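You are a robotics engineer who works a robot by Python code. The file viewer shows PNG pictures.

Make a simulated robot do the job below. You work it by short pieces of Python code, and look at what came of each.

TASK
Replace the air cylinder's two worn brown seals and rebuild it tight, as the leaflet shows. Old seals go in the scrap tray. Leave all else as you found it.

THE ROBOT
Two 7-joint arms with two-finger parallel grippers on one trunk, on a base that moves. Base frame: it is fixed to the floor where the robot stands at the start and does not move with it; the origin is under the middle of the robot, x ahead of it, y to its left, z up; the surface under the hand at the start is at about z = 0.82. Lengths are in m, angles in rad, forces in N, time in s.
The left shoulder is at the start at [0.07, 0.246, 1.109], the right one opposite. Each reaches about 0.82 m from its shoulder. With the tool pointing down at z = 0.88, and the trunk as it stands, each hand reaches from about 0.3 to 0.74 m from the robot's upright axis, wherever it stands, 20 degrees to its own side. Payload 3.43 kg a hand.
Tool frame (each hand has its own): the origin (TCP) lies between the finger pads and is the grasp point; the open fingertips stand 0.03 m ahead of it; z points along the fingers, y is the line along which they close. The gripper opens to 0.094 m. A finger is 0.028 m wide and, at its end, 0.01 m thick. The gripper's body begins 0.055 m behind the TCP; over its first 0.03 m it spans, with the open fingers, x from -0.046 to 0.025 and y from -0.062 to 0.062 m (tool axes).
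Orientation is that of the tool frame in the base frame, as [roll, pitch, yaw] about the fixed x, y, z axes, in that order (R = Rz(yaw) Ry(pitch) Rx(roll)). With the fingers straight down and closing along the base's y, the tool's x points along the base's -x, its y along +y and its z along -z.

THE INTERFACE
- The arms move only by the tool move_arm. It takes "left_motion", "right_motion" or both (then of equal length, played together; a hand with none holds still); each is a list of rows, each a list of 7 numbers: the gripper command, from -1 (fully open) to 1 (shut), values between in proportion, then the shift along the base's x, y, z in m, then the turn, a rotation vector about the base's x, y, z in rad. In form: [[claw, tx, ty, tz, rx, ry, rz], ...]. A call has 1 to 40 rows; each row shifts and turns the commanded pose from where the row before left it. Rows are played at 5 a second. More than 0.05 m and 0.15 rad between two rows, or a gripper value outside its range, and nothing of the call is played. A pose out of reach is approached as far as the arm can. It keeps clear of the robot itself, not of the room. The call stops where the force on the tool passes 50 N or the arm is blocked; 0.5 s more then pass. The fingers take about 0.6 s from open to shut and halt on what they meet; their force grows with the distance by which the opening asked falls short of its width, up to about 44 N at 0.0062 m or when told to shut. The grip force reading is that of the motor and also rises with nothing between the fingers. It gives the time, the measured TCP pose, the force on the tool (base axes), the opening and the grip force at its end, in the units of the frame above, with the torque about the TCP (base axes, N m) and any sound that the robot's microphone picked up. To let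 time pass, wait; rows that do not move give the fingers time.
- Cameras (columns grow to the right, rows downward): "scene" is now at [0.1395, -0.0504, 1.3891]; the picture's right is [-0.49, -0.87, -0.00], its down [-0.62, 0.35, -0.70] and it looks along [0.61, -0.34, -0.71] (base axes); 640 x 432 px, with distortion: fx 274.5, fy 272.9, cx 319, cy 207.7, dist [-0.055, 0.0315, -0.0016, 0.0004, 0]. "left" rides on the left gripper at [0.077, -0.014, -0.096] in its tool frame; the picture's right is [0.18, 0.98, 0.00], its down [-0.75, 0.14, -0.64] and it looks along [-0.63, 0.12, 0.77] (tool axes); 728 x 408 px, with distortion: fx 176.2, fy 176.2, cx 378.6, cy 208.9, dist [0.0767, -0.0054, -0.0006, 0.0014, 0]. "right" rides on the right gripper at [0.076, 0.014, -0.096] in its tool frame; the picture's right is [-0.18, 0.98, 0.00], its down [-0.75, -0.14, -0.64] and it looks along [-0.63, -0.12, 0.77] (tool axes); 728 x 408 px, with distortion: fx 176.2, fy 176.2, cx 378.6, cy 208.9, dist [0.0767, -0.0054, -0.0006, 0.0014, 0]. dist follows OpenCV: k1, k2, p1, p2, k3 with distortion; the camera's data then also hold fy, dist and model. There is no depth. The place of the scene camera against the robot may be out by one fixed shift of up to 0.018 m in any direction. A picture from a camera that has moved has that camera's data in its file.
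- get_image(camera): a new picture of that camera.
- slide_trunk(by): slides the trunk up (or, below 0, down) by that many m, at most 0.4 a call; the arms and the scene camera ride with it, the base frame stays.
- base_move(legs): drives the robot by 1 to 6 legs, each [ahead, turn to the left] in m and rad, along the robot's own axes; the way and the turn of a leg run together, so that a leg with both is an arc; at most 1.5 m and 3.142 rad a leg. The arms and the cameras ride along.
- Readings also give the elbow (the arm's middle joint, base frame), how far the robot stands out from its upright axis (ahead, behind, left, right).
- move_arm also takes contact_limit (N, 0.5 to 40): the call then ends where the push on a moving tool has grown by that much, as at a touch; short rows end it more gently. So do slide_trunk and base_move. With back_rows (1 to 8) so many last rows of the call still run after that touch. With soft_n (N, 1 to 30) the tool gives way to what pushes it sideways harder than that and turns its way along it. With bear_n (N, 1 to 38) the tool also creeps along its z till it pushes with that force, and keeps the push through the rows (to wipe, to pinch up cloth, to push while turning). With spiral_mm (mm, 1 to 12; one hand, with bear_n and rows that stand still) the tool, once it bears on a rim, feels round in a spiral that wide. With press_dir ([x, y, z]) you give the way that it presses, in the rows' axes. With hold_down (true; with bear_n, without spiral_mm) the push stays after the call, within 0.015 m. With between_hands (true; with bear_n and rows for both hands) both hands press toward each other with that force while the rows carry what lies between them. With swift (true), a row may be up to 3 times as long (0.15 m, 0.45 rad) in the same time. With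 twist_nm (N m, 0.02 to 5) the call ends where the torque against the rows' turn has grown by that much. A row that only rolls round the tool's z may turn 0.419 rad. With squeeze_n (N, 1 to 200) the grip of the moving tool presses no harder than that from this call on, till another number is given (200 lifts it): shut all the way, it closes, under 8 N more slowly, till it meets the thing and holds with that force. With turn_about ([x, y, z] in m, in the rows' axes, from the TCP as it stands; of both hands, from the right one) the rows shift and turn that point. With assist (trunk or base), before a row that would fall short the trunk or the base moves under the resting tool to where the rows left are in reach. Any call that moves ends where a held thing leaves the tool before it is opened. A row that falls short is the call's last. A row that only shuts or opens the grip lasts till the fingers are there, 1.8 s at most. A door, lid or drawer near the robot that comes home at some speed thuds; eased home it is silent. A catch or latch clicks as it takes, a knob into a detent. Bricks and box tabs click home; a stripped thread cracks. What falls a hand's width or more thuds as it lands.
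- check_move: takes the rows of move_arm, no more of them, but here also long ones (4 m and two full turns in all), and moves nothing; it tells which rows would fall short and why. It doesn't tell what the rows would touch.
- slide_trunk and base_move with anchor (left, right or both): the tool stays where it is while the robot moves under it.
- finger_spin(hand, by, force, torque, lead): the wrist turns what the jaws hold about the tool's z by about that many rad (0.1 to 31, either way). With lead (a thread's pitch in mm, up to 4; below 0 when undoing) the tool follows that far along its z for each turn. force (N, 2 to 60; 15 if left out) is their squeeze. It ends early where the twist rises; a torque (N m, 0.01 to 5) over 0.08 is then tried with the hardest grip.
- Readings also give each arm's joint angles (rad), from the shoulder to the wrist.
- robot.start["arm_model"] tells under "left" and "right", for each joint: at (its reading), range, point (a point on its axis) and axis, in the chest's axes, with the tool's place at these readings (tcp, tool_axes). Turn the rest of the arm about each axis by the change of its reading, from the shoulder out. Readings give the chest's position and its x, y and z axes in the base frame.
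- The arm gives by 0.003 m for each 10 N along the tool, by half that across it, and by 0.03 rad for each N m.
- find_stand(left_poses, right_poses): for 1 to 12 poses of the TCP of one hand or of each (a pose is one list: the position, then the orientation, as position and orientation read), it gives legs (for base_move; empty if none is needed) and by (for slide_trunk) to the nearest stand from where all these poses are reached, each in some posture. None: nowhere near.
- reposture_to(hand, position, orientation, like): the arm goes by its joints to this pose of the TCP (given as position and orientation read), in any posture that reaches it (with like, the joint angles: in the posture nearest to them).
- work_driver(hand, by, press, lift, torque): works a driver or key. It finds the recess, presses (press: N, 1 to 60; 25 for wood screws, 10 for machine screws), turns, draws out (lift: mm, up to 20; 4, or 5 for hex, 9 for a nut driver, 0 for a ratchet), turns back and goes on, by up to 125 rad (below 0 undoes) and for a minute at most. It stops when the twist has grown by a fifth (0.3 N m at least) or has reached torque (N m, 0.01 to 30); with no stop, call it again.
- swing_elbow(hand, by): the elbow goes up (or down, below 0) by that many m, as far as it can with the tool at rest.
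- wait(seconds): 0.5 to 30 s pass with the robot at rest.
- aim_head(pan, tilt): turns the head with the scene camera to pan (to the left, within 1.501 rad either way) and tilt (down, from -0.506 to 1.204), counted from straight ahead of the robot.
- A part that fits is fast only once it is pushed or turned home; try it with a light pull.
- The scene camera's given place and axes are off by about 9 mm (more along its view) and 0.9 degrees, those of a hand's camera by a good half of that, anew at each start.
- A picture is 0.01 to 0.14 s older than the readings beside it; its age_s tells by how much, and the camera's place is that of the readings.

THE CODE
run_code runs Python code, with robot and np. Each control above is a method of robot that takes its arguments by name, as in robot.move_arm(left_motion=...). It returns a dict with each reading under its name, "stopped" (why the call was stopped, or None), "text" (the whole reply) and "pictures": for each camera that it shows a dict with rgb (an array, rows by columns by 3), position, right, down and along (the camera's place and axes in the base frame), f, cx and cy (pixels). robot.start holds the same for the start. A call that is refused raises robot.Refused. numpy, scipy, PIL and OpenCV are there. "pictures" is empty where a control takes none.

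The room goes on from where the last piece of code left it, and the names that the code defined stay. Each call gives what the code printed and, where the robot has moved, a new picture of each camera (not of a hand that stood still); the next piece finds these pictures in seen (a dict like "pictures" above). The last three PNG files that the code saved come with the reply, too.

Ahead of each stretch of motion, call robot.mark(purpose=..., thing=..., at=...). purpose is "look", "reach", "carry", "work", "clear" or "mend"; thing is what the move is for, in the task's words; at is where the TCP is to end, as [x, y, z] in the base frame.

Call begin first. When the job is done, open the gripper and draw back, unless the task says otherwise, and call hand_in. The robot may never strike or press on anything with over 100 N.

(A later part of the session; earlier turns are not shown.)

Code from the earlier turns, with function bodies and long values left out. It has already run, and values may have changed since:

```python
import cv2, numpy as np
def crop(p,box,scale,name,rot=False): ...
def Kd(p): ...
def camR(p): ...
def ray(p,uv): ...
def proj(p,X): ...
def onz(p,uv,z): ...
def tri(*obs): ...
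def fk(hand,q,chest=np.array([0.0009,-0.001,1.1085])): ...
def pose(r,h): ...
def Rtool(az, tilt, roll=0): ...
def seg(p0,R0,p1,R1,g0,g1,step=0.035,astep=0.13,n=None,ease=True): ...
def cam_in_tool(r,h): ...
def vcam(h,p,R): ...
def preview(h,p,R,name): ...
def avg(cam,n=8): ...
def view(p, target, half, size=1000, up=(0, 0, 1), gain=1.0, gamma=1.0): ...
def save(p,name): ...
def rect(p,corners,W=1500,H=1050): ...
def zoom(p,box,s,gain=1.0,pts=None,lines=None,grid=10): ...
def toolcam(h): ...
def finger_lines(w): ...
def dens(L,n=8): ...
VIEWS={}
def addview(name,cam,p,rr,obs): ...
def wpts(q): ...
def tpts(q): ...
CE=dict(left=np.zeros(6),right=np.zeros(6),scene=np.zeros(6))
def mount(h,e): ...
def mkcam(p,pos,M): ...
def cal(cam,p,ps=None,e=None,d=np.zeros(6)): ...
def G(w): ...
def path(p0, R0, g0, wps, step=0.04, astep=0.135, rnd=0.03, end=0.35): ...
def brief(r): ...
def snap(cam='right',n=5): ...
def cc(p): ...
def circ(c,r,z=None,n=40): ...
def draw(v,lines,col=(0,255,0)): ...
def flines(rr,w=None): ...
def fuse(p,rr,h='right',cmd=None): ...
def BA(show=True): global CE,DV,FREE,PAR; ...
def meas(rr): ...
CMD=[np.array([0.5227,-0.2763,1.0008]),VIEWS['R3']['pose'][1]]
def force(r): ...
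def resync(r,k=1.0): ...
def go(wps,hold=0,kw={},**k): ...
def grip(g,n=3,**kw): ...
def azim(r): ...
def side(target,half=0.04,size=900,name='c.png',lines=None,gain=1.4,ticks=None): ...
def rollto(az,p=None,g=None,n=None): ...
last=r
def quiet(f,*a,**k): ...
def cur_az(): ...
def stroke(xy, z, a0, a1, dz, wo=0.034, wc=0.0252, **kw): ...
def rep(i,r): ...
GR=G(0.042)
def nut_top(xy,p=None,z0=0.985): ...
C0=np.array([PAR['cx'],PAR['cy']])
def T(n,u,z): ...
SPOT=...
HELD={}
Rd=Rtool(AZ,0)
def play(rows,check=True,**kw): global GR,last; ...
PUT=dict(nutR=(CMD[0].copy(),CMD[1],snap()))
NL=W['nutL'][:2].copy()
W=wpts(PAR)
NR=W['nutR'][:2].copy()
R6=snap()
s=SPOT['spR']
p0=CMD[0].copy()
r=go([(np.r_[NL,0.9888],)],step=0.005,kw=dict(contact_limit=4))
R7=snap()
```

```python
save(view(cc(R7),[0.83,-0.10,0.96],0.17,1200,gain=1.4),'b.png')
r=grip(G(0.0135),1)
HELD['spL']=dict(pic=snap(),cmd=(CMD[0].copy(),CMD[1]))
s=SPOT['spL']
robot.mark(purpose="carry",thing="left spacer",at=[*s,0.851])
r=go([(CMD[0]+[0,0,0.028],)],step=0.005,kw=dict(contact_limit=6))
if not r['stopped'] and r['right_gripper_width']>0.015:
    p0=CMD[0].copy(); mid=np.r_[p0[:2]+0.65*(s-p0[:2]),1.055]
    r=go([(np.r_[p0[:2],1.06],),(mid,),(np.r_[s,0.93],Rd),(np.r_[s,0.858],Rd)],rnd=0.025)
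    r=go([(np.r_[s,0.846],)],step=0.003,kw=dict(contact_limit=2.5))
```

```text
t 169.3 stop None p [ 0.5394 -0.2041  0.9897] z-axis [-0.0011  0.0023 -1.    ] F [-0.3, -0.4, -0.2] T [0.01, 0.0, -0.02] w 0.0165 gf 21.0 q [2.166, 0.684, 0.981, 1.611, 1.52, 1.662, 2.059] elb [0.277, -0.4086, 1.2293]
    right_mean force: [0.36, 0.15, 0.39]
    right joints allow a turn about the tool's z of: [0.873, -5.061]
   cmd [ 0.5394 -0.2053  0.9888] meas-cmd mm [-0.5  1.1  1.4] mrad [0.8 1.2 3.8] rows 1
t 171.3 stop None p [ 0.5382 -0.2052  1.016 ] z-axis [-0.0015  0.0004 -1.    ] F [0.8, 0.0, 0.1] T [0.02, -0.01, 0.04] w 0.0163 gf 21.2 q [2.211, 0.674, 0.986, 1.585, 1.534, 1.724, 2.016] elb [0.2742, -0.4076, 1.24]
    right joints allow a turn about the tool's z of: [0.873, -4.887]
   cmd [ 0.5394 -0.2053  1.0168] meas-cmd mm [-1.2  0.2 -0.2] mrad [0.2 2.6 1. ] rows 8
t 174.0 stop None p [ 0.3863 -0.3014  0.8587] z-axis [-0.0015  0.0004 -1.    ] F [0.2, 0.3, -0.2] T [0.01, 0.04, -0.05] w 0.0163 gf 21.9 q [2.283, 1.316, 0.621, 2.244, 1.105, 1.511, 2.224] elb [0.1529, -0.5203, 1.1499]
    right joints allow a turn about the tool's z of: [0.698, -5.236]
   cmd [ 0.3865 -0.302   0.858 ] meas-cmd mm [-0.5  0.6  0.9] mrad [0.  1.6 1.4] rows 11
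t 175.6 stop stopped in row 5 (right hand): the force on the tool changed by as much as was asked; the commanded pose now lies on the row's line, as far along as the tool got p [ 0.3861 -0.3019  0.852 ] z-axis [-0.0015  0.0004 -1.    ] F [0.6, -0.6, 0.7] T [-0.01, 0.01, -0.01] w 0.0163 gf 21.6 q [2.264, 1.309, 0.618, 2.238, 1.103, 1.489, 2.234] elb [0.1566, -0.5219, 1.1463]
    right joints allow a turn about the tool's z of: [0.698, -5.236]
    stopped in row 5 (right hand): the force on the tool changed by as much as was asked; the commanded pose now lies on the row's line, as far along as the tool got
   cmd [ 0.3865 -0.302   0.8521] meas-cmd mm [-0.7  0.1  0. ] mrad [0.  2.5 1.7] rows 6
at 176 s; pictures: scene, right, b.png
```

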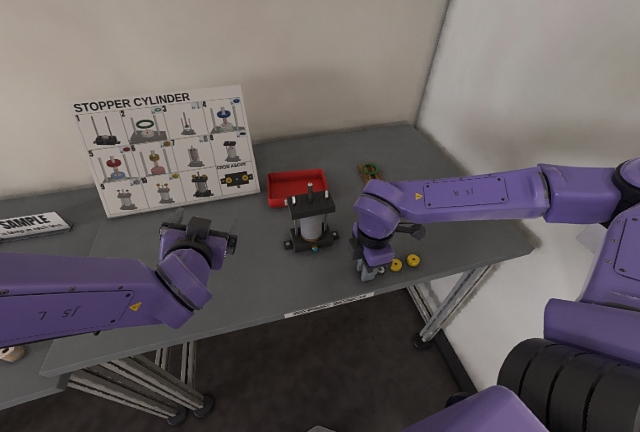

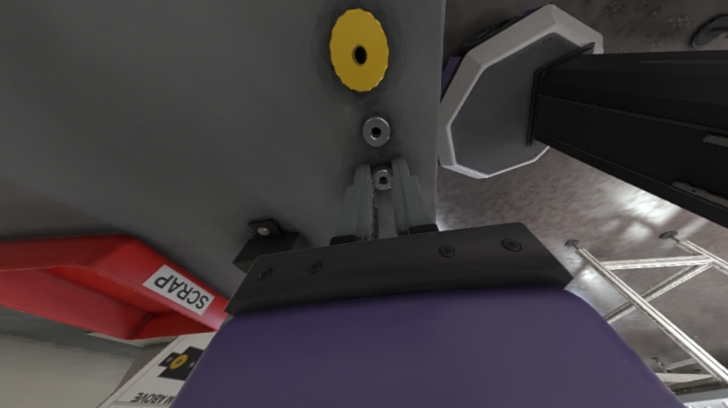

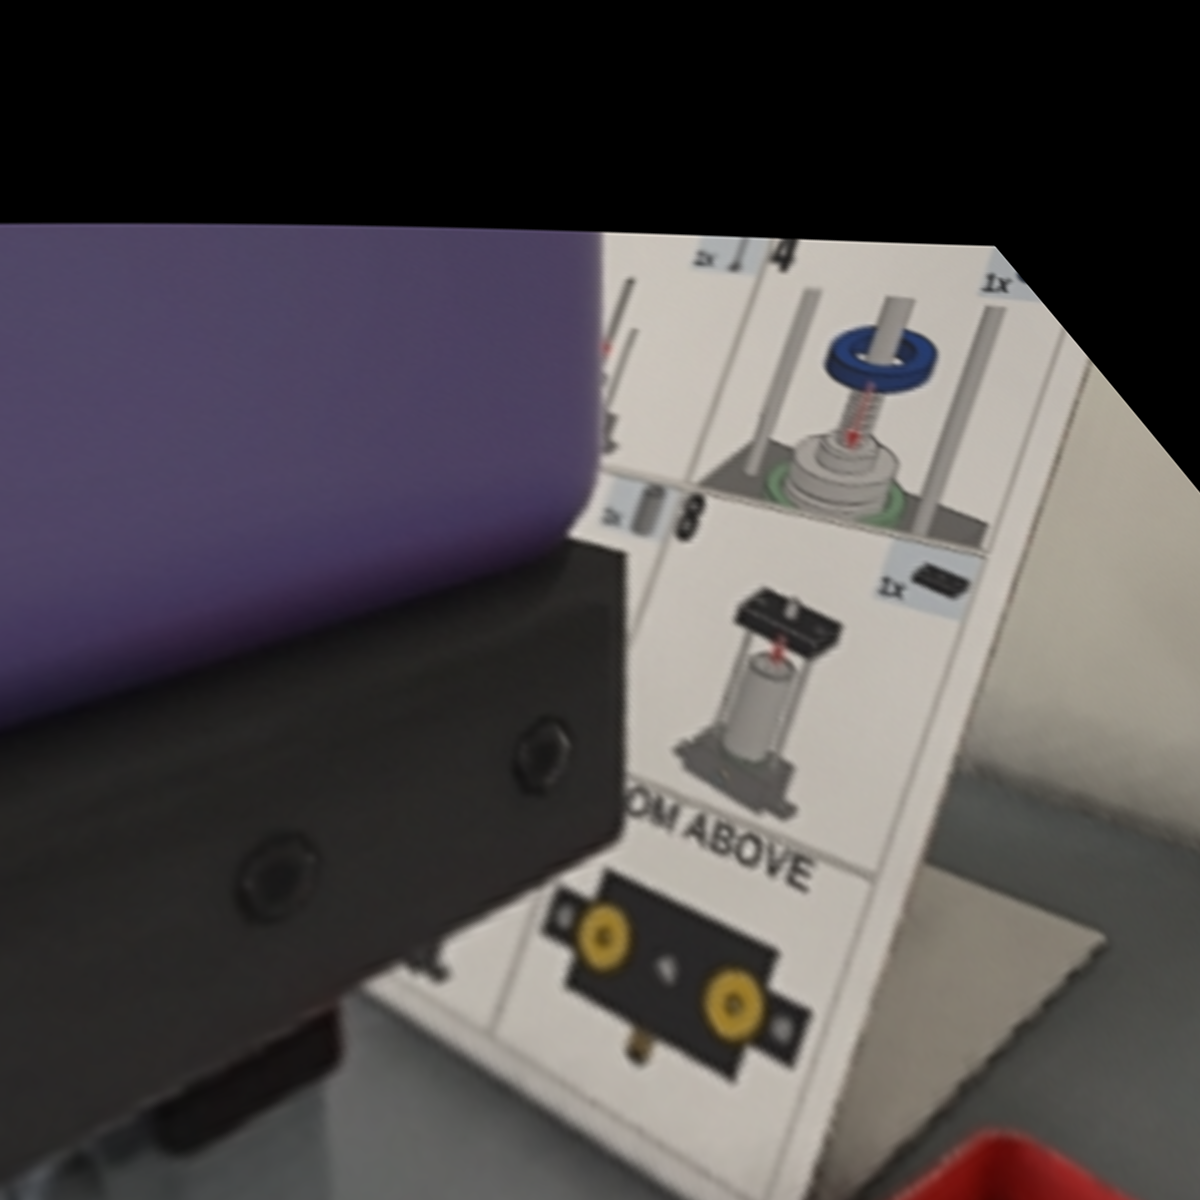

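```python
PUT['spL']=(CMD[0].copy(),CMD[1],snap())
robot.mark(purpose="clear",thing="left spacer",at=[*SPOT['spL'],0.90])
r=grip(G(0.030),1)
robot.mark(purpose="reach",thing="cap plate",at=[*C0,0.973])
p0=CMD[0].copy()
r=go([(p0+[0,0,0.07],),(np.r_[p0[:2]+0.35*(C0-p0[:2]),1.06],None,G(0.06)),(np.r_[C0,1.06],None,G(0.070)),(np.r_[C0,0.997],)],rnd=0.025)
r=go([(np.r_[C0,0.9725],)],step=0.005,kw=dict(contact_limit=4))
_=side([*C0,0.96],0.06,ticks=(C0,np.arange(0.92,1.02,0.01)))
R8=snap(); save(zoom(R8,(300,90,460,230),7,2.2),'a.png')
```

```text
t 176.2 stop None p [ 0.3862 -0.3021  0.8518] z-axis [-0.0015  0.0004 -1.    ] F [-0.4, 0.3, -0.8] T [0.0, 0.03, 0.03] w 0.0306 gf 0.0 q [2.264, 1.309, 0.618, 2.238, 1.103, 1.487, 2.234] elb [0.1566, -0.5219, 1.1463]
    right_mean force: [-0.26, 0.22, 0.31]
    right joints allow a turn about the tool's z of: [0.698, -5.236]
   cmd [ 0.3865 -0.302   0.8521] meas-cmd mm [-0.5  0.1 -0. ] mrad [0.4 1.7 2.2] rows 1
t 179.2 stop None p [ 0.5297 -0.2378  0.997 ] z-axis [-0.0028  0.0038 -1.    ] F [-0.4, -0.2, -0.4] T [-0.03, -0.04, 0.02] w 0.0698 gf 0.1 q [2.222, 0.773, 0.939, 1.653, 1.506, 1.688, 1.997] elb [0.2618, -0.4318, 1.2299]
    right joints allow a turn about the tool's z of: [1.047, -4.887]
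   cmd [ 0.5307 -0.24    0.997 ] meas-cmd mm [-1.2  2.2  0.6] mrad [3.7 3.4 2. ] rows 12
t 181.1 stop None p [ 0.5305 -0.2389  0.9734] z-axis [-0.0028  0.0038 -1.    ] F [0.3, -0.8, -1.1] T [0.04, 0.02, -0.03] w 0.0698 gf 0.1 q [2.18, 0.784, 0.932, 1.672, 1.492, 1.632, 2.03] elb [0.2611, -0.4365, 1.2203]
    right joints allow a turn about the tool's z of: [0.873, -4.887]
   cmd [ 0.5307 -0.24    0.9725] meas-cmd mm [-0.7  1.   1.2] mrad [3.2 2.7 3.3] rows 7
at 181 s; pictures: scene, right, c.png, a.png
```

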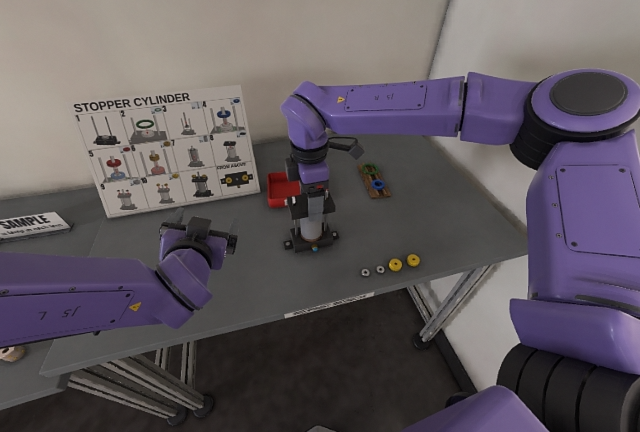

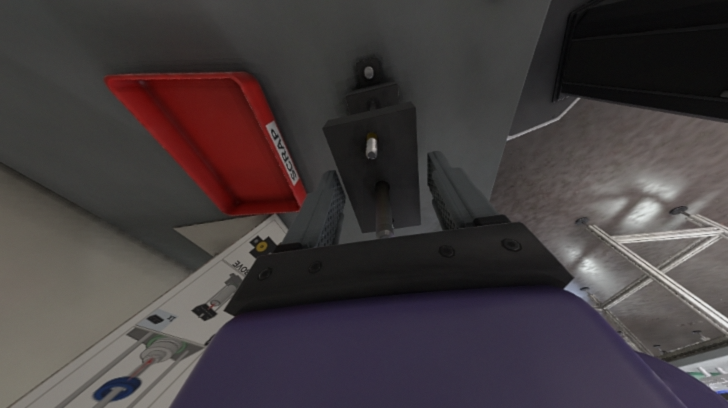

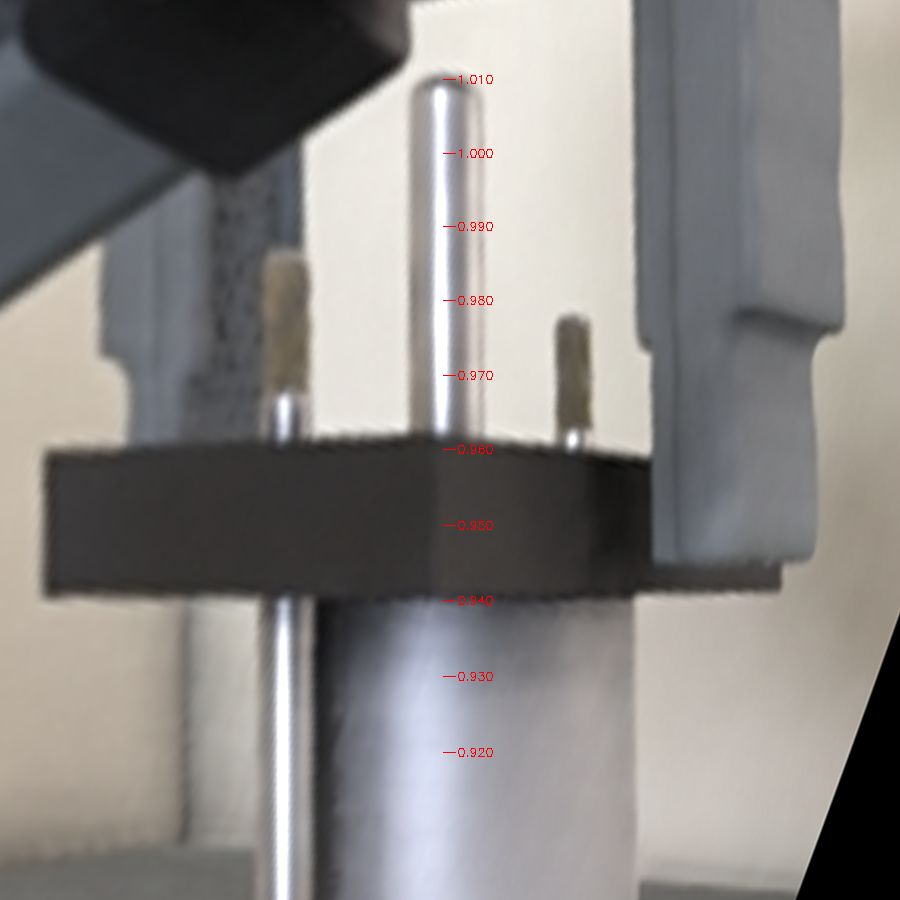

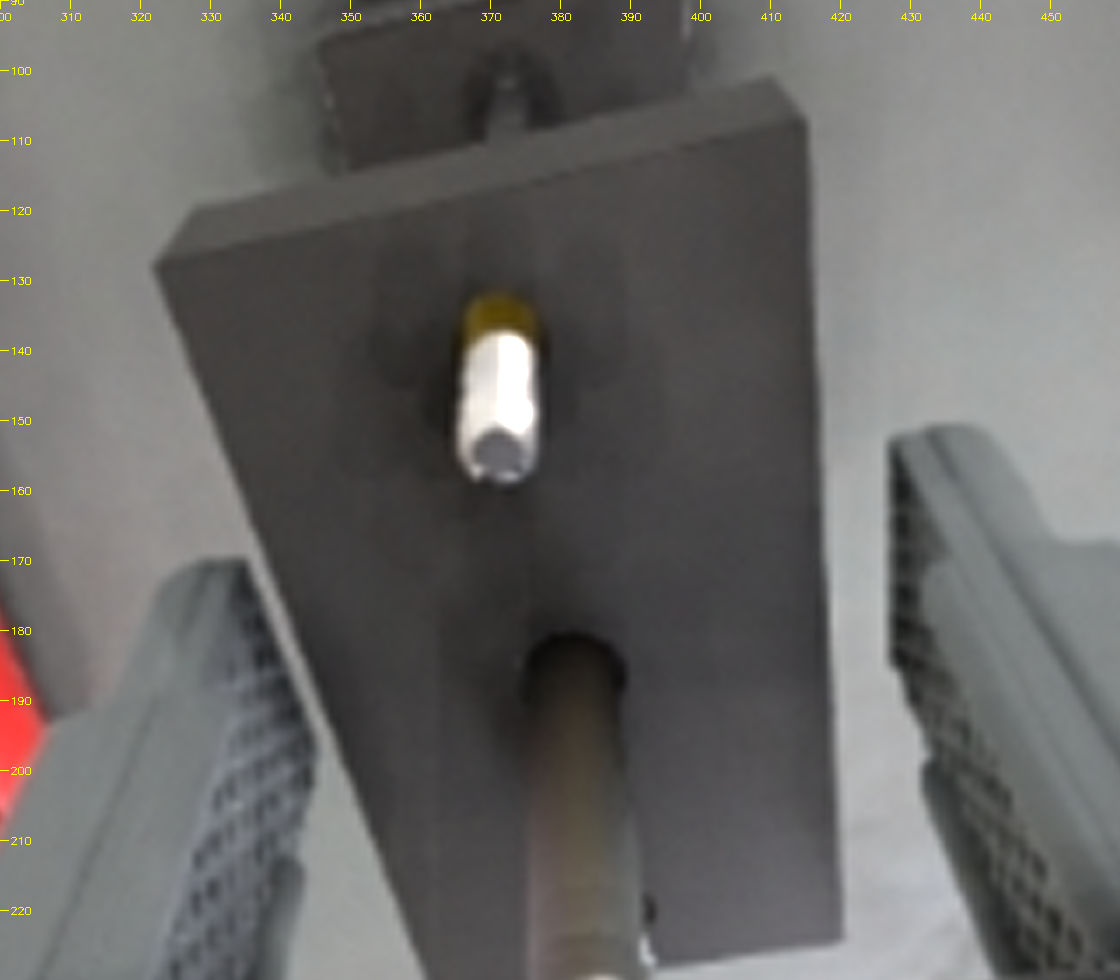

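```python
R8['ps']=fuse(R8,last,cmd=CMD)
addview('R8','right',R8,last,dict(pFRb=(410.3,100.7),pFRt=(415.4,107.3),pBRt=(321.6,128),pBRb=(328,119.6),pFLt=(420.6,224.3),nutR=(371,154.7)))
VIEWS['R8']['pose']=R8['ps']
r=grip(G(0.049),1)
HELD['plate']=dict(pic=snap(),cmd=(CMD[0].copy(),CMD[1]))
s=SPOT['plate']
robot.mark(purpose="carry",thing="cap plate",at=[*s,0.86])
r=go([(CMD[0]+[0,0,0.047],)],step=0.005,kw=dict(contact_limit=14))
_=side([*C0,0.97],0.06,ticks=(C0,np.arange(0.92,1.02,0.01)))
```

```text
t 181.6 stop None p [ 0.5309 -0.2392  0.9733] z-axis [-0.0025  0.0047 -1.    ] F [0.1, -0.6, 0.4] T [0.02, -0.06, 0.02] w 0.0558 gf 30.5 q [2.178, 0.784, 0.932, 1.67, 1.492, 1.632, 2.028] elb [0.2611, -0.4365, 1.2203]
    right_mean force: [0.64, -0.13, 0.35]
    right joints allow a turn about the tool's z of: [0.873, -4.887]
   cmd [ 0.5307 -0.24    0.9725] meas-cmd mm [-0.4  0.6  0.9] mrad [3.8 3.2 3.4] rows 1
t 184.7 stop None p [ 0.5311 -0.2396  1.0188] z-axis [-0.0037  0.004  -1.    ] F [-0.4, -0.8, -2.7] T [-0.01, -0.02, 0.01] w 0.0558 gf 44.1 q [2.26, 0.764, 0.944, 1.632, 1.515, 1.738, 1.967] elb [0.2551, -0.4321, 1.2399]
    right joints allow a turn about the tool's z of: [1.047, -4.887]
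   cmd [ 0.5307 -0.24    1.0195] meas-cmd mm [-0.   0.9  0. ] mrad [ 4.2  2.9 -4.8] rows 12
at 185 s; pictures: scene, right, c.png
```

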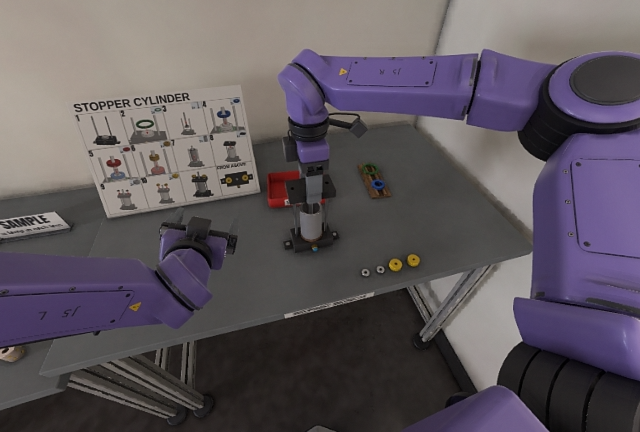

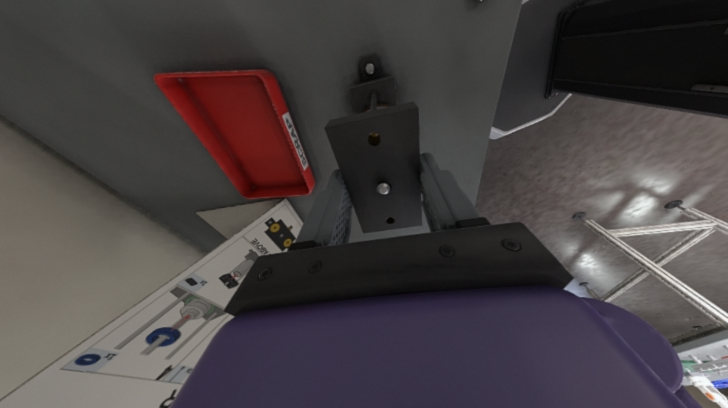

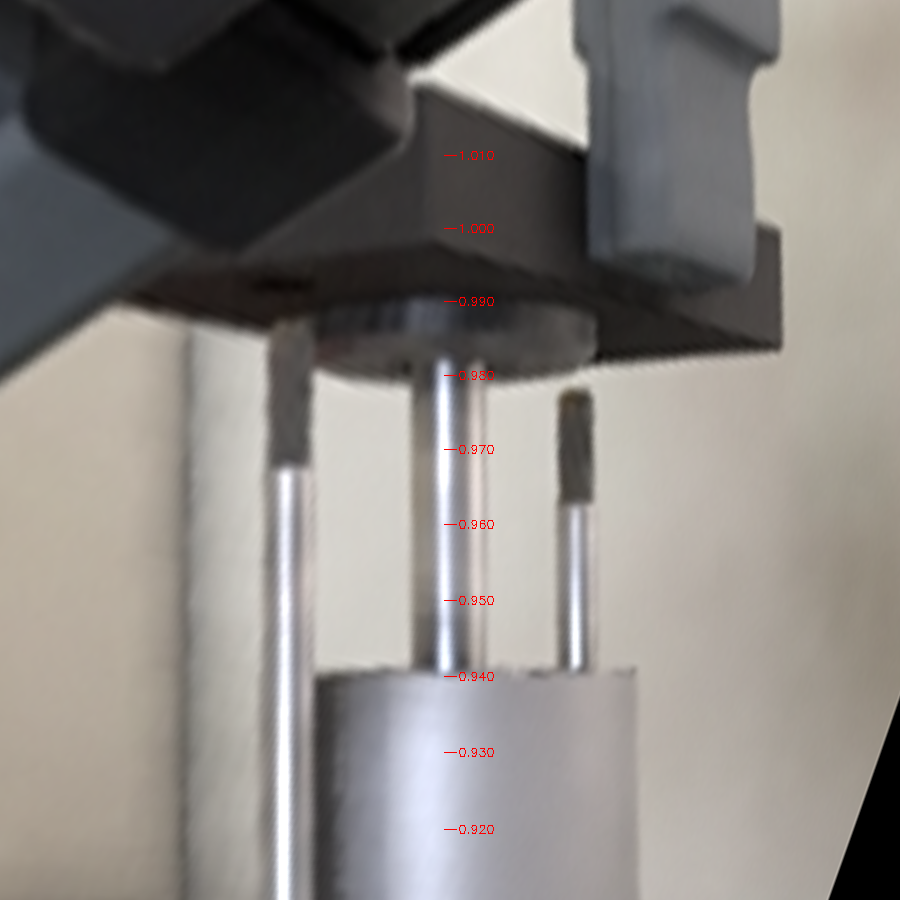

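```python
HELD['plate2']=dict(pic=snap(),cmd=(CMD[0].copy(),CMD[1]),left=_[0])
r=go([(CMD[0]+[0,0,0.036],)],step=0.005,kw=dict(contact_limit=5))
if not r['stopped']:
    p0=CMD[0].copy()
    r=go([(p0+[0,0,0.015],),(np.r_[s,1.065],),(np.r_[s,0.865],)],rnd=0.025)
    r=go([(np.r_[s,0.852],)],step=0.003,kw=dict(contact_limit=4))
```

```text
t 186.8 stop None p [ 0.5298 -0.2399  1.0544] z-axis [-0.0037  0.004  -1.    ] F [0.1, 0.5, -2.3] T [-0.01, -0.01, 0.02] w 0.0558 gf 43.7 q [2.318, 0.744, 0.948, 1.59, 1.527, 1.824, 1.904] elb [0.2513, -0.4265, 1.2515]
    right joints allow a turn about the tool's z of: [1.047, -4.887]
   cmd [ 0.5307 -0.24    1.0555] meas-cmd mm [-1.2  0.3 -0.7] mrad [ 4.   4.2 -5. ] rows 9
t 189.5 stop None p [ 0.4111 -0.2253  0.8643] z-axis [-0.0037  0.004  -1.    ] F [0.1, 0.9, -3.3] T [0.01, 0.03, -0.04] w 0.0558 gf 43.6 q [2.121, 1.002, 0.805, 2.169, 1.267, 1.388, 2.463] elb [0.2306, -0.4792, 1.1825]
    right joints allow a turn about the tool's z of: [0.524, -5.411]
   cmd [ 0.4107 -0.2256  0.865 ] meas-cmd mm [ 0.4  0.  -0.1] mrad [ 4.1  3.2 -5.7] rows 11
t 191.0 stop stopped in row 5 (right hand): the force on the tool changed by as much as was asked; the commanded pose now lies on the row's line, as far along as the tool got p [ 0.4106 -0.2264  0.859 ] z-axis [-0.0037  0.004  -1.    ] F [0.3, -0.4, -3.1] T [0.03, 0.01, -0.02] w 0.0558 gf 43.7 q [2.108, 0.998, 0.801, 2.169, 1.258, 1.374, 2.475] elb [0.2296, -0.4759, 1.1799]
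    right joints allow a turn about the tool's z of: [0.524, -5.411]
    stopped in row 5 (right hand): the force on the tool changed by as much as was asked; the commanded pose now lies on the row's line, as far along as the tool got
   cmd [ 0.4107 -0.2256  0.8595] meas-cmd mm [-0.3 -0.5 -0. ] mrad [ 3.7  3.  -5.4] rows 6
at 191 s; pictures: scene, right
```

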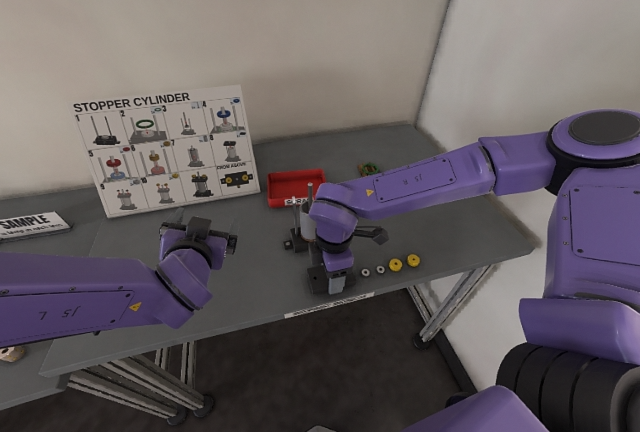

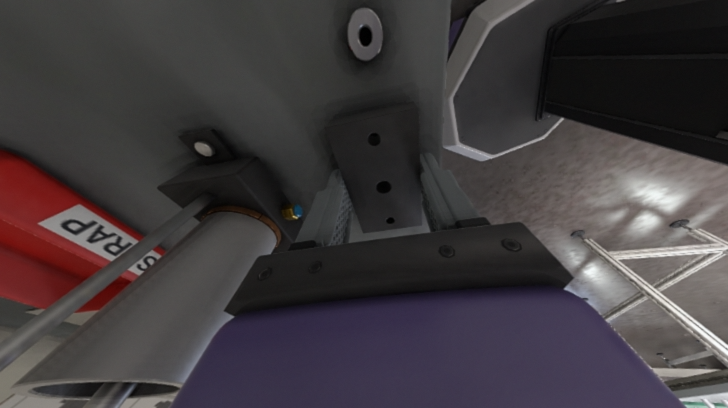

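```python
r=play([[GR,0,0,-0.0012,0,0,0],[GR,0,0,0,0,0,0],[G(0.068),0,0,0,0,0,0]])
PUT['plate']=(CMD[0].copy(),CMD[1],snap())
robot.mark(purpose="reach",thing="barrel",at=[*C0,0.959])
p0=CMD[0].copy()
r=go([(np.r_[p0[:2],1.06],),(np.r_[C0,1.06],None,G(0.064)),(np.r_[C0,0.98],)],rnd=0.025)
r=go([(np.r_[C0,0.9585],)],step=0.005,kw=dict(contact_limit=4))
_=side([*C0,0.96],0.06,ticks=(C0,np.arange(0.92,1.02,0.01)))
R9=snap(); save(zoom(R9,(300,90,460,240),7,2.2),'a.png')
```

```text
t 191.9 stop None p [ 0.4099 -0.2249  0.8571] z-axis [-0.0037  0.004  -1.    ] F [-0.2, 0.6, -1.4] T [0.01, -0.01, 0.02] w 0.0679 gf 0.1 q [2.103, 0.995, 0.801, 2.168, 1.257, 1.37, 2.478] elb [0.2334, -0.4778, 1.1779]
    right_mean force: [0.14, -0.08, -0.16]
    right joints allow a turn about the tool's z of: [0.524, -5.411]
   cmd [ 0.4107 -0.2256  0.8583] meas-cmd mm [-0.9  0.7 -0.6] mrad [ 3.7  3.6 -4.8] rows 3
t 194.8 stop None p [ 0.5298 -0.2411  0.9783] z-axis [-0.002   0.0026 -1.    ] F [0.1, 0.2, -0.4] T [0.04, 0.0, -0.02] w 0.0648 gf 0.2 q [2.194, 0.778, 0.929, 1.667, 1.499, 1.644, 2.03] elb [0.2601, -0.4326, 1.2254]
    right joints allow a turn about the tool's z of: [0.873, -4.887]
   cmd [ 0.5307 -0.24    0.98  ] meas-cmd mm [-1.1 -0.2 -0.9] mrad [ 1.8  2.7 -4.3] rows 12
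t 196.5 stop None p [ 0.5289 -0.2391  0.9567] z-axis [-0.002   0.0026 -1.    ] F [0.1, 0.5, 0.2] T [0.01, 0.0, -0.02] w 0.0648 gf 0.1 q [2.154, 0.784, 0.923, 1.679, 1.487, 1.593, 2.061] elb [0.2659, -0.4354, 1.2187]
    right joints allow a turn about the tool's z of: [0.873, -5.061]
   cmd [ 0.5307 -0.24    0.9585] meas-cmd mm [-1.6  0.8 -1.2] mrad [ 1.6  2.  -4.1] rows 6
at 196 s; pictures: scene, right, c.png, a.png
```

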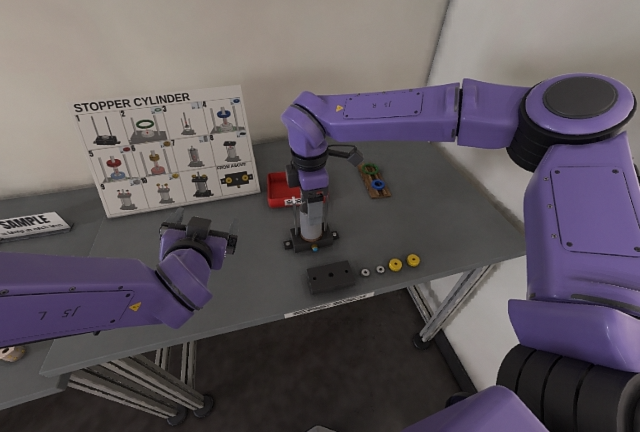

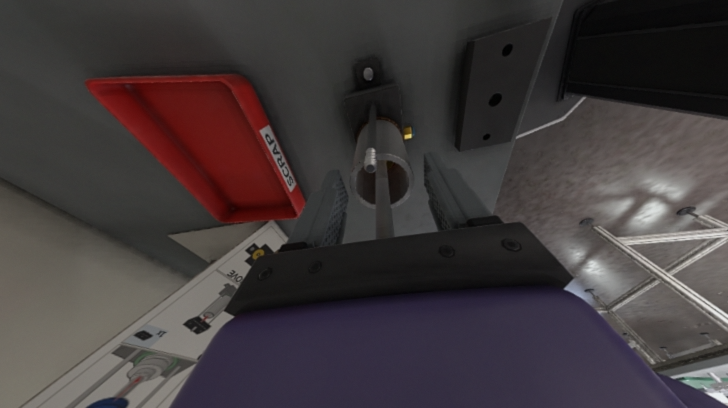

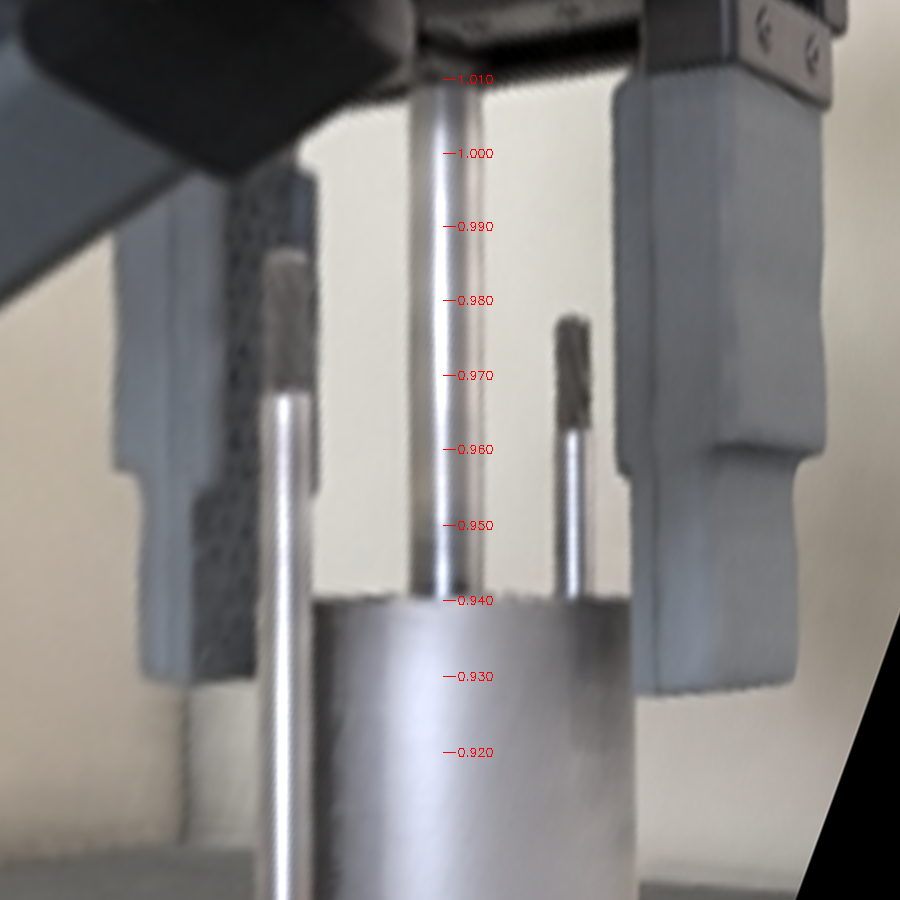

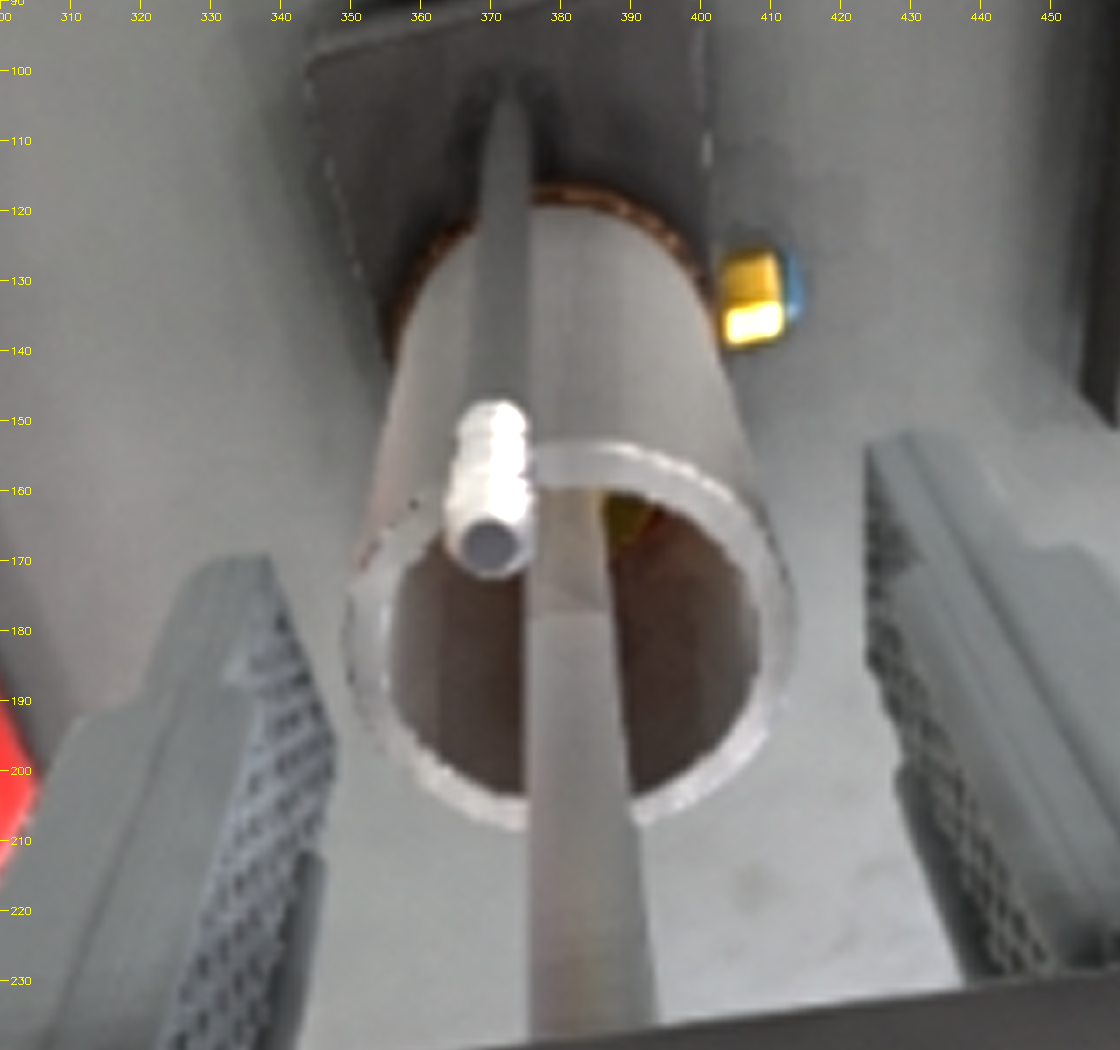

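```python
r=grip(G(0.043),2)
HELD['barrel']=dict(pic=snap(),cmd=(CMD[0].copy(),CMD[1]))
SPOT['barrel']=T(-0.115,0.08,0)[:2]
robot.mark(purpose="carry",thing="barrel",at=[*SPOT['barrel'],0.925])
r=go([(CMD[0]+[0,0,0.05],)],step=0.005,kw=dict(contact_limit=12))
_=side([*C0,0.875],0.045,1000,ticks=(C0,np.arange(0.85,0.91,0.005)))
```

```text
t 197.3 stop None p [ 0.5289 -0.2391  0.9568] z-axis [-0.002   0.0026 -1.    ] F [0.1, -0.9, 1.1] T [-0.07, -0.07, 0.02] w 0.0493 gf 42.9 q [2.154, 0.784, 0.923, 1.679, 1.489, 1.593, 2.061] elb [0.2659, -0.4354, 1.2187]
    right_mean force: [0.4, 0.24, 0.51]
    right joints allow a turn about the tool's z of: [0.873, -5.061]
   cmd [ 0.5307 -0.24    0.9585] meas-cmd mm [-1.7  0.9 -1.1] mrad [ 2.4  2.6 -4.3] rows 2
t 200.1 stop None p [ 0.5293 -0.2411  1.0072] z-axis [-0.0037  0.004  -1.    ] F [-0.2, -0.8, -1.5] T [-0.02, 0.01, 0.04] w 0.0493 gf 43.6 q [2.244, 0.77, 0.935, 1.644, 1.511, 1.71, 1.983] elb [0.2583, -0.4323, 1.2325]
    right joints allow a turn about the tool's z of: [1.047, -4.887]
   cmd [ 0.5307 -0.24    1.0085] meas-cmd mm [-1.3 -0.6 -0.7] mrad [ 2.8  3.4 -4.6] rows 12
at 200 s; pictures: scene, right, c.png
```

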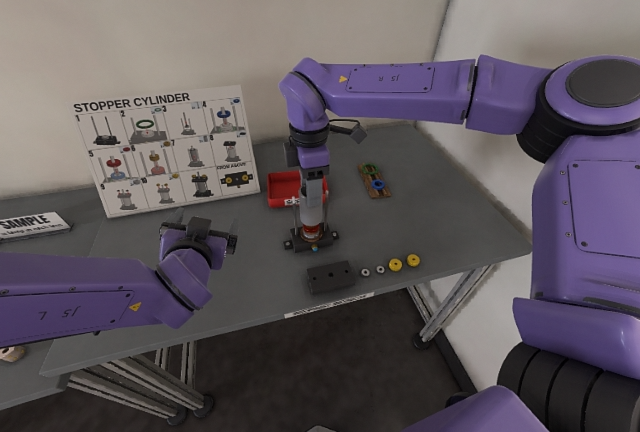

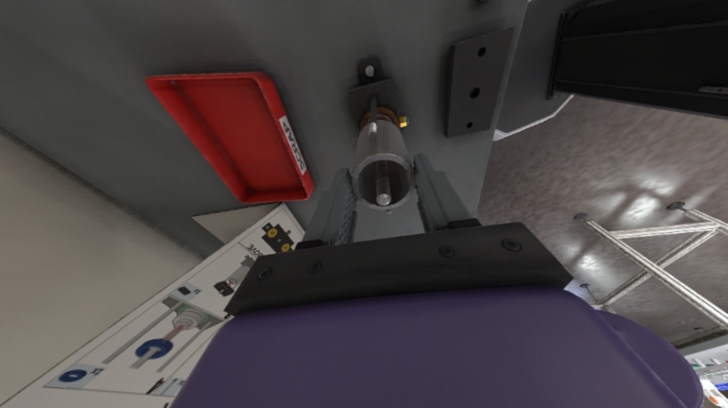

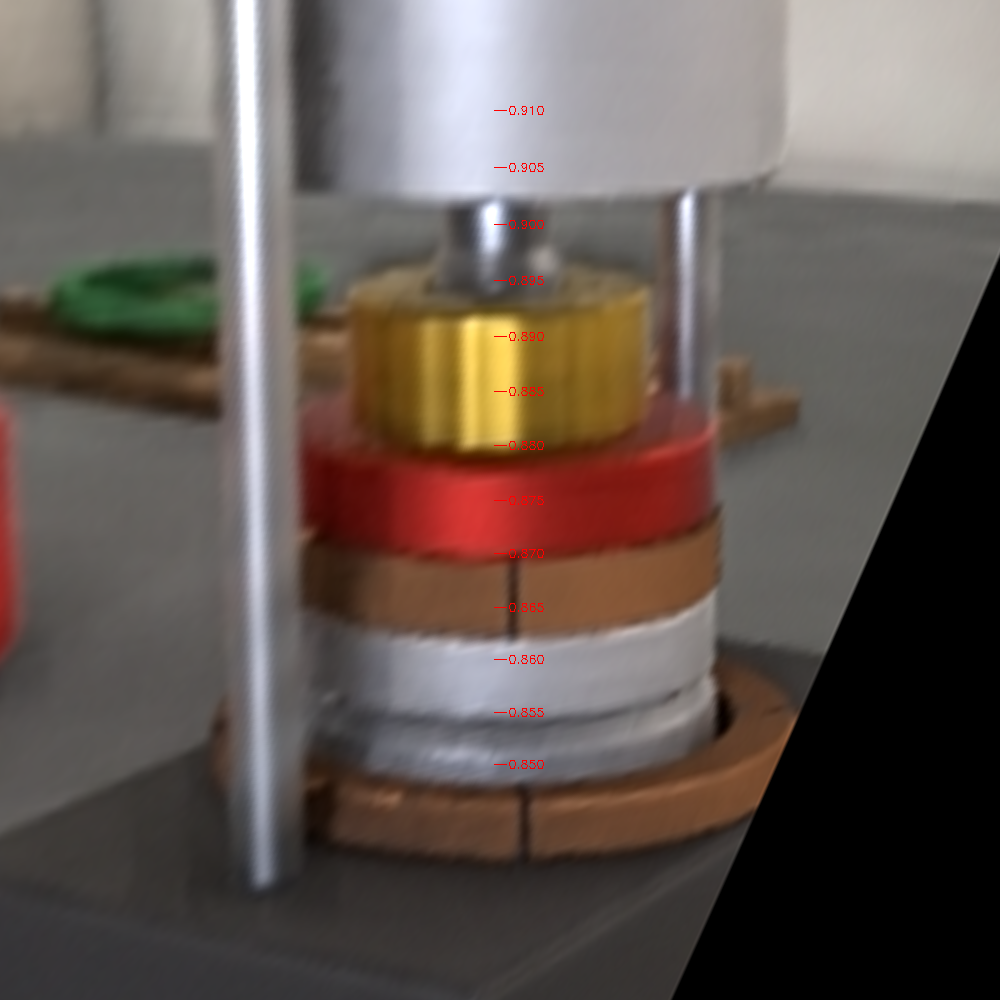

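```python
HELD['barrel2']=dict(pic=snap(),cmd=(CMD[0].copy(),CMD[1]),left=_[0])
from scipy.spatial import cKDTree
def boxpts(x0,x1,y0,y1,z0,z1,d=0.005):
    g=np.stack(np.meshgrid(*[np.linspace(a,b,max(2,int(np.ceil((b-a)/d))+1)) for a,b in((x0,x1),(y0,y1),(z0,z1))],indexing='ij'),-1)
    m=np.zeros(g.shape[:3],bool); m[[0,-1]]=1; m[:,[0,-1]]=1; m[:,:,[0,-1]]=1
    return g[m]
def handpts(h,p,R,w,d=0.005):
    P=[]
    for s in(-1,1):
        a=boxpts(-.0135,.0135,w/2,w/2+.0105,.005,.0295,d/2);b=boxpts(-.0155,.0155,w/2,w/2+.018,-.055,.005,d)
        for q in(a,b): q=q.copy();q[:,1]*=s;P.append(q)
    P.append(boxpts(-.046,.025,-.062,.062,-.085,-.055,d));P.append(boxpts(-.046,.035,-.055,.055,-.125,-.085,d))
    a=np.linspace(0,6.28,40)
    for z in np.arange(-.24,-.12,.01): P.append(np.c_[.05*np.cos(a),.05*np.sin(a),np.full(40,z)])
    t,M=mount(h,CE[h]); P.append(t+boxpts(-.024,.024,-.024,.024,-.026,.002,d)@M.T)
    return p+R.apply(np.vstack(P))
pL,RL=pose(last,'left')
for n,u in((-0.115,0.072),(-0.125,0.068),(-0.10,0.07)):
    A=handpts('left',pL,RL,0.094)
    print(n,u,[round(cKDTree(A).query(handpts('right',T(n,u,z),Rd,0.064))[0].min(),3) for z in(0.925,0.96,1.0,1.05,1.12)])
s=T(-0.12,0.07,0)[:2]
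rows=path(CMD[0],CMD[1],GR,[(np.r_[C0,1.135],),(np.r_[s,1.135],),(np.r_[s,0.925],)],rnd=0.015)
print(robot.check_move(right_motion=rows)['text'])
```

```text
-0.115 0.072 [np.float64(0.026), np.float64(0.027), np.float64(0.039), np.float64(0.059), np.float64(0.084)]
-0.125 0.068 [np.float64(0.03), np.float64(0.031), np.float64(0.043), np.float64(0.063), np.float64(0.089)]
-0.1 0.07 [np.float64(0.028), np.float64(0.029), np.float64(0.041), np.float64(0.062), np.float64(0.086)]
every row is in reach
at 200 s; pictures: scene
```

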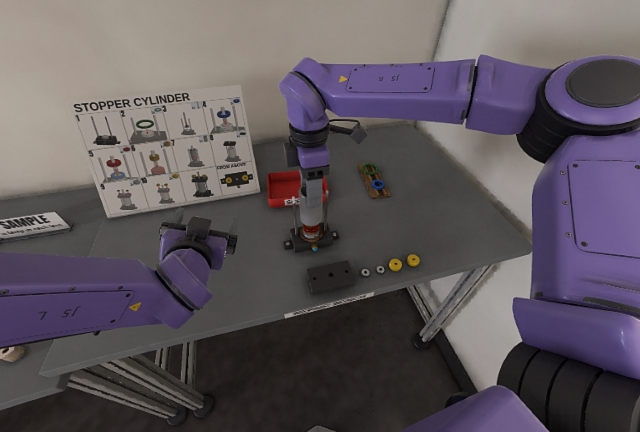

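```python
SPOT['barrel']=s
robot.mark(purpose="carry",thing="barrel",at=[*s,0.924])
r=go([(np.r_[C0,1.14],),(np.r_[s,1.14],),(np.r_[s,0.932],)],rnd=0.02,step=0.033)
r=go([(np.r_[s,0.918],)],step=0.003,kw=dict(contact_limit=3))
```

```text
t 203.9 stop None p [ 0.4306 -0.1437  0.9316] z-axis [-0.0037  0.004  -1.    ] F [-0.2, 0.1, -1.8] T [-0.01, -0.02, -0.01] w 0.0493 gf 42.9 q [2.155, 0.731, 0.984, 2.051, 1.468, 1.47, 2.531] elb [0.2707, -0.4209, 1.2234]
    right joints allow a turn about the tool's z of: [0.524, -5.411]
   cmd [ 0.4312 -0.1431  0.932 ] meas-cmd mm [-0.8 -0.2 -0.2] mrad [ 2.5  5.2 -4.1] rows 17
t 205.7 stop stopped in row 6 (right hand): the force on the tool changed by as much as was asked; the commanded pose now lies on the row's line, as far along as the tool got p [ 0.4304 -0.1439  0.9221] z-axis [-0.0037  0.004  -1.    ] F [-0.1, 0.6, -1.7] T [-0.02, 0.02, 0.0] w 0.0493 gf 42.3 q [2.138, 0.73, 0.977, 2.051, 1.456, 1.45, 2.545] elb [0.2745, -0.4201, 1.2211]
    right joints allow a turn about the tool's z of: [0.524, -5.411]
    stopped in row 6 (right hand): the force on the tool changed by as much as was asked; the commanded pose now lies on the row's line, as far along as the tool got
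   cmd [ 0.4312 -0.1431  0.9228] meas-cmd mm [-0.6 -0.5 -0. ] mrad [ 3.4  4.4 -5.1] rows 7
at 206 s; pictures: scene, right
```

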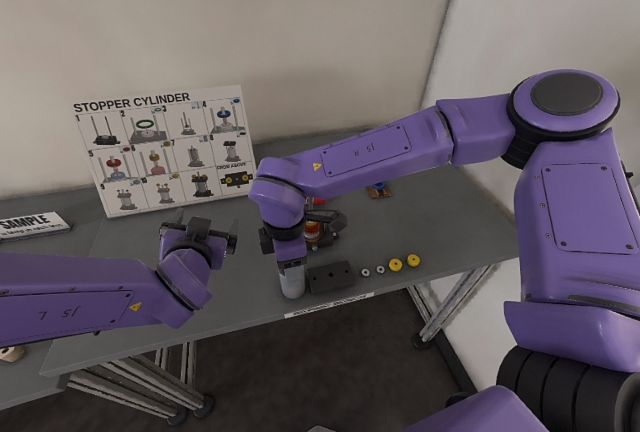

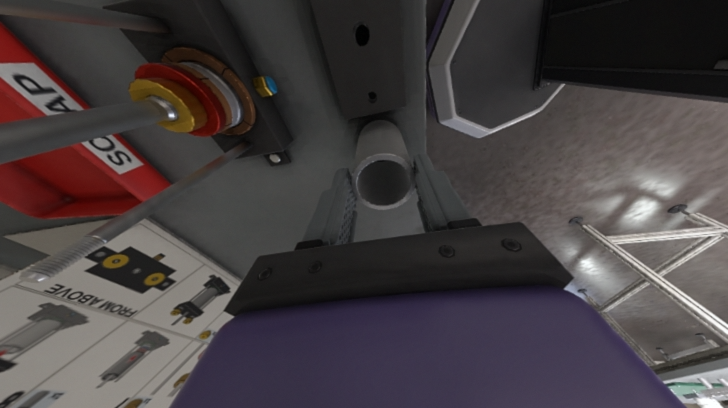

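```python
r=play([[GR,0,0,-0.0006,0,0,0],[GR,0,0,0,0,0,0],[G(0.064),0,0,0,0,0,0]])
R10=snap(n=8); R10['ps']=fuse(R10,last,cmd=CMD)
PUT['barrel']=(CMD[0].copy(),CMD[1],R10)
save(view(cc(R10),[*C0,0.875],0.05,1100,gain=1.6),'a.png')
save(view(cc(R10),[0.80,0.0,0.90],0.25,1300,gain=1.4),'b.png')
L3=snap('left',8)
v=view(cc(L3),[*C0,0.875],0.045,1000,gain=1.4)
save(draw(v,[circ(C0,0.0135,0.894),circ(C0,0.0135,0.882),circ(C0,0.0195,0.882),circ(C0,0.02,0.874),circ(C0,0.02,0.867),circ(C0,0.0195,0.860),circ(C0,0.027,0.8545),circ(C0,0.027,0.8495)]),'c.png')
```

```text
t 206.6 stop None p [ 0.4307 -0.1419  0.9223] z-axis [-0.0037  0.004  -1.    ] F [0.6, -0.1, 0.1] T [0.0, -0.01, -0.01] w 0.0642 gf 0.0 q [2.136, 0.73, 0.977, 2.053, 1.454, 1.449, 2.546] elb [0.2745, -0.4201, 1.2211]
    right_mean force: [-0.09, -0.4, -0.38]
    right joints allow a turn about the tool's z of: [0.524, -5.411]
   cmd [ 0.4312 -0.1431  0.9222] meas-cmd mm [-0.8  0.8  0.4] mrad [ 3.2  4.7 -4.1] rows 3
at 207 s; pictures: scene, right, a.png, b.png, c.png
```

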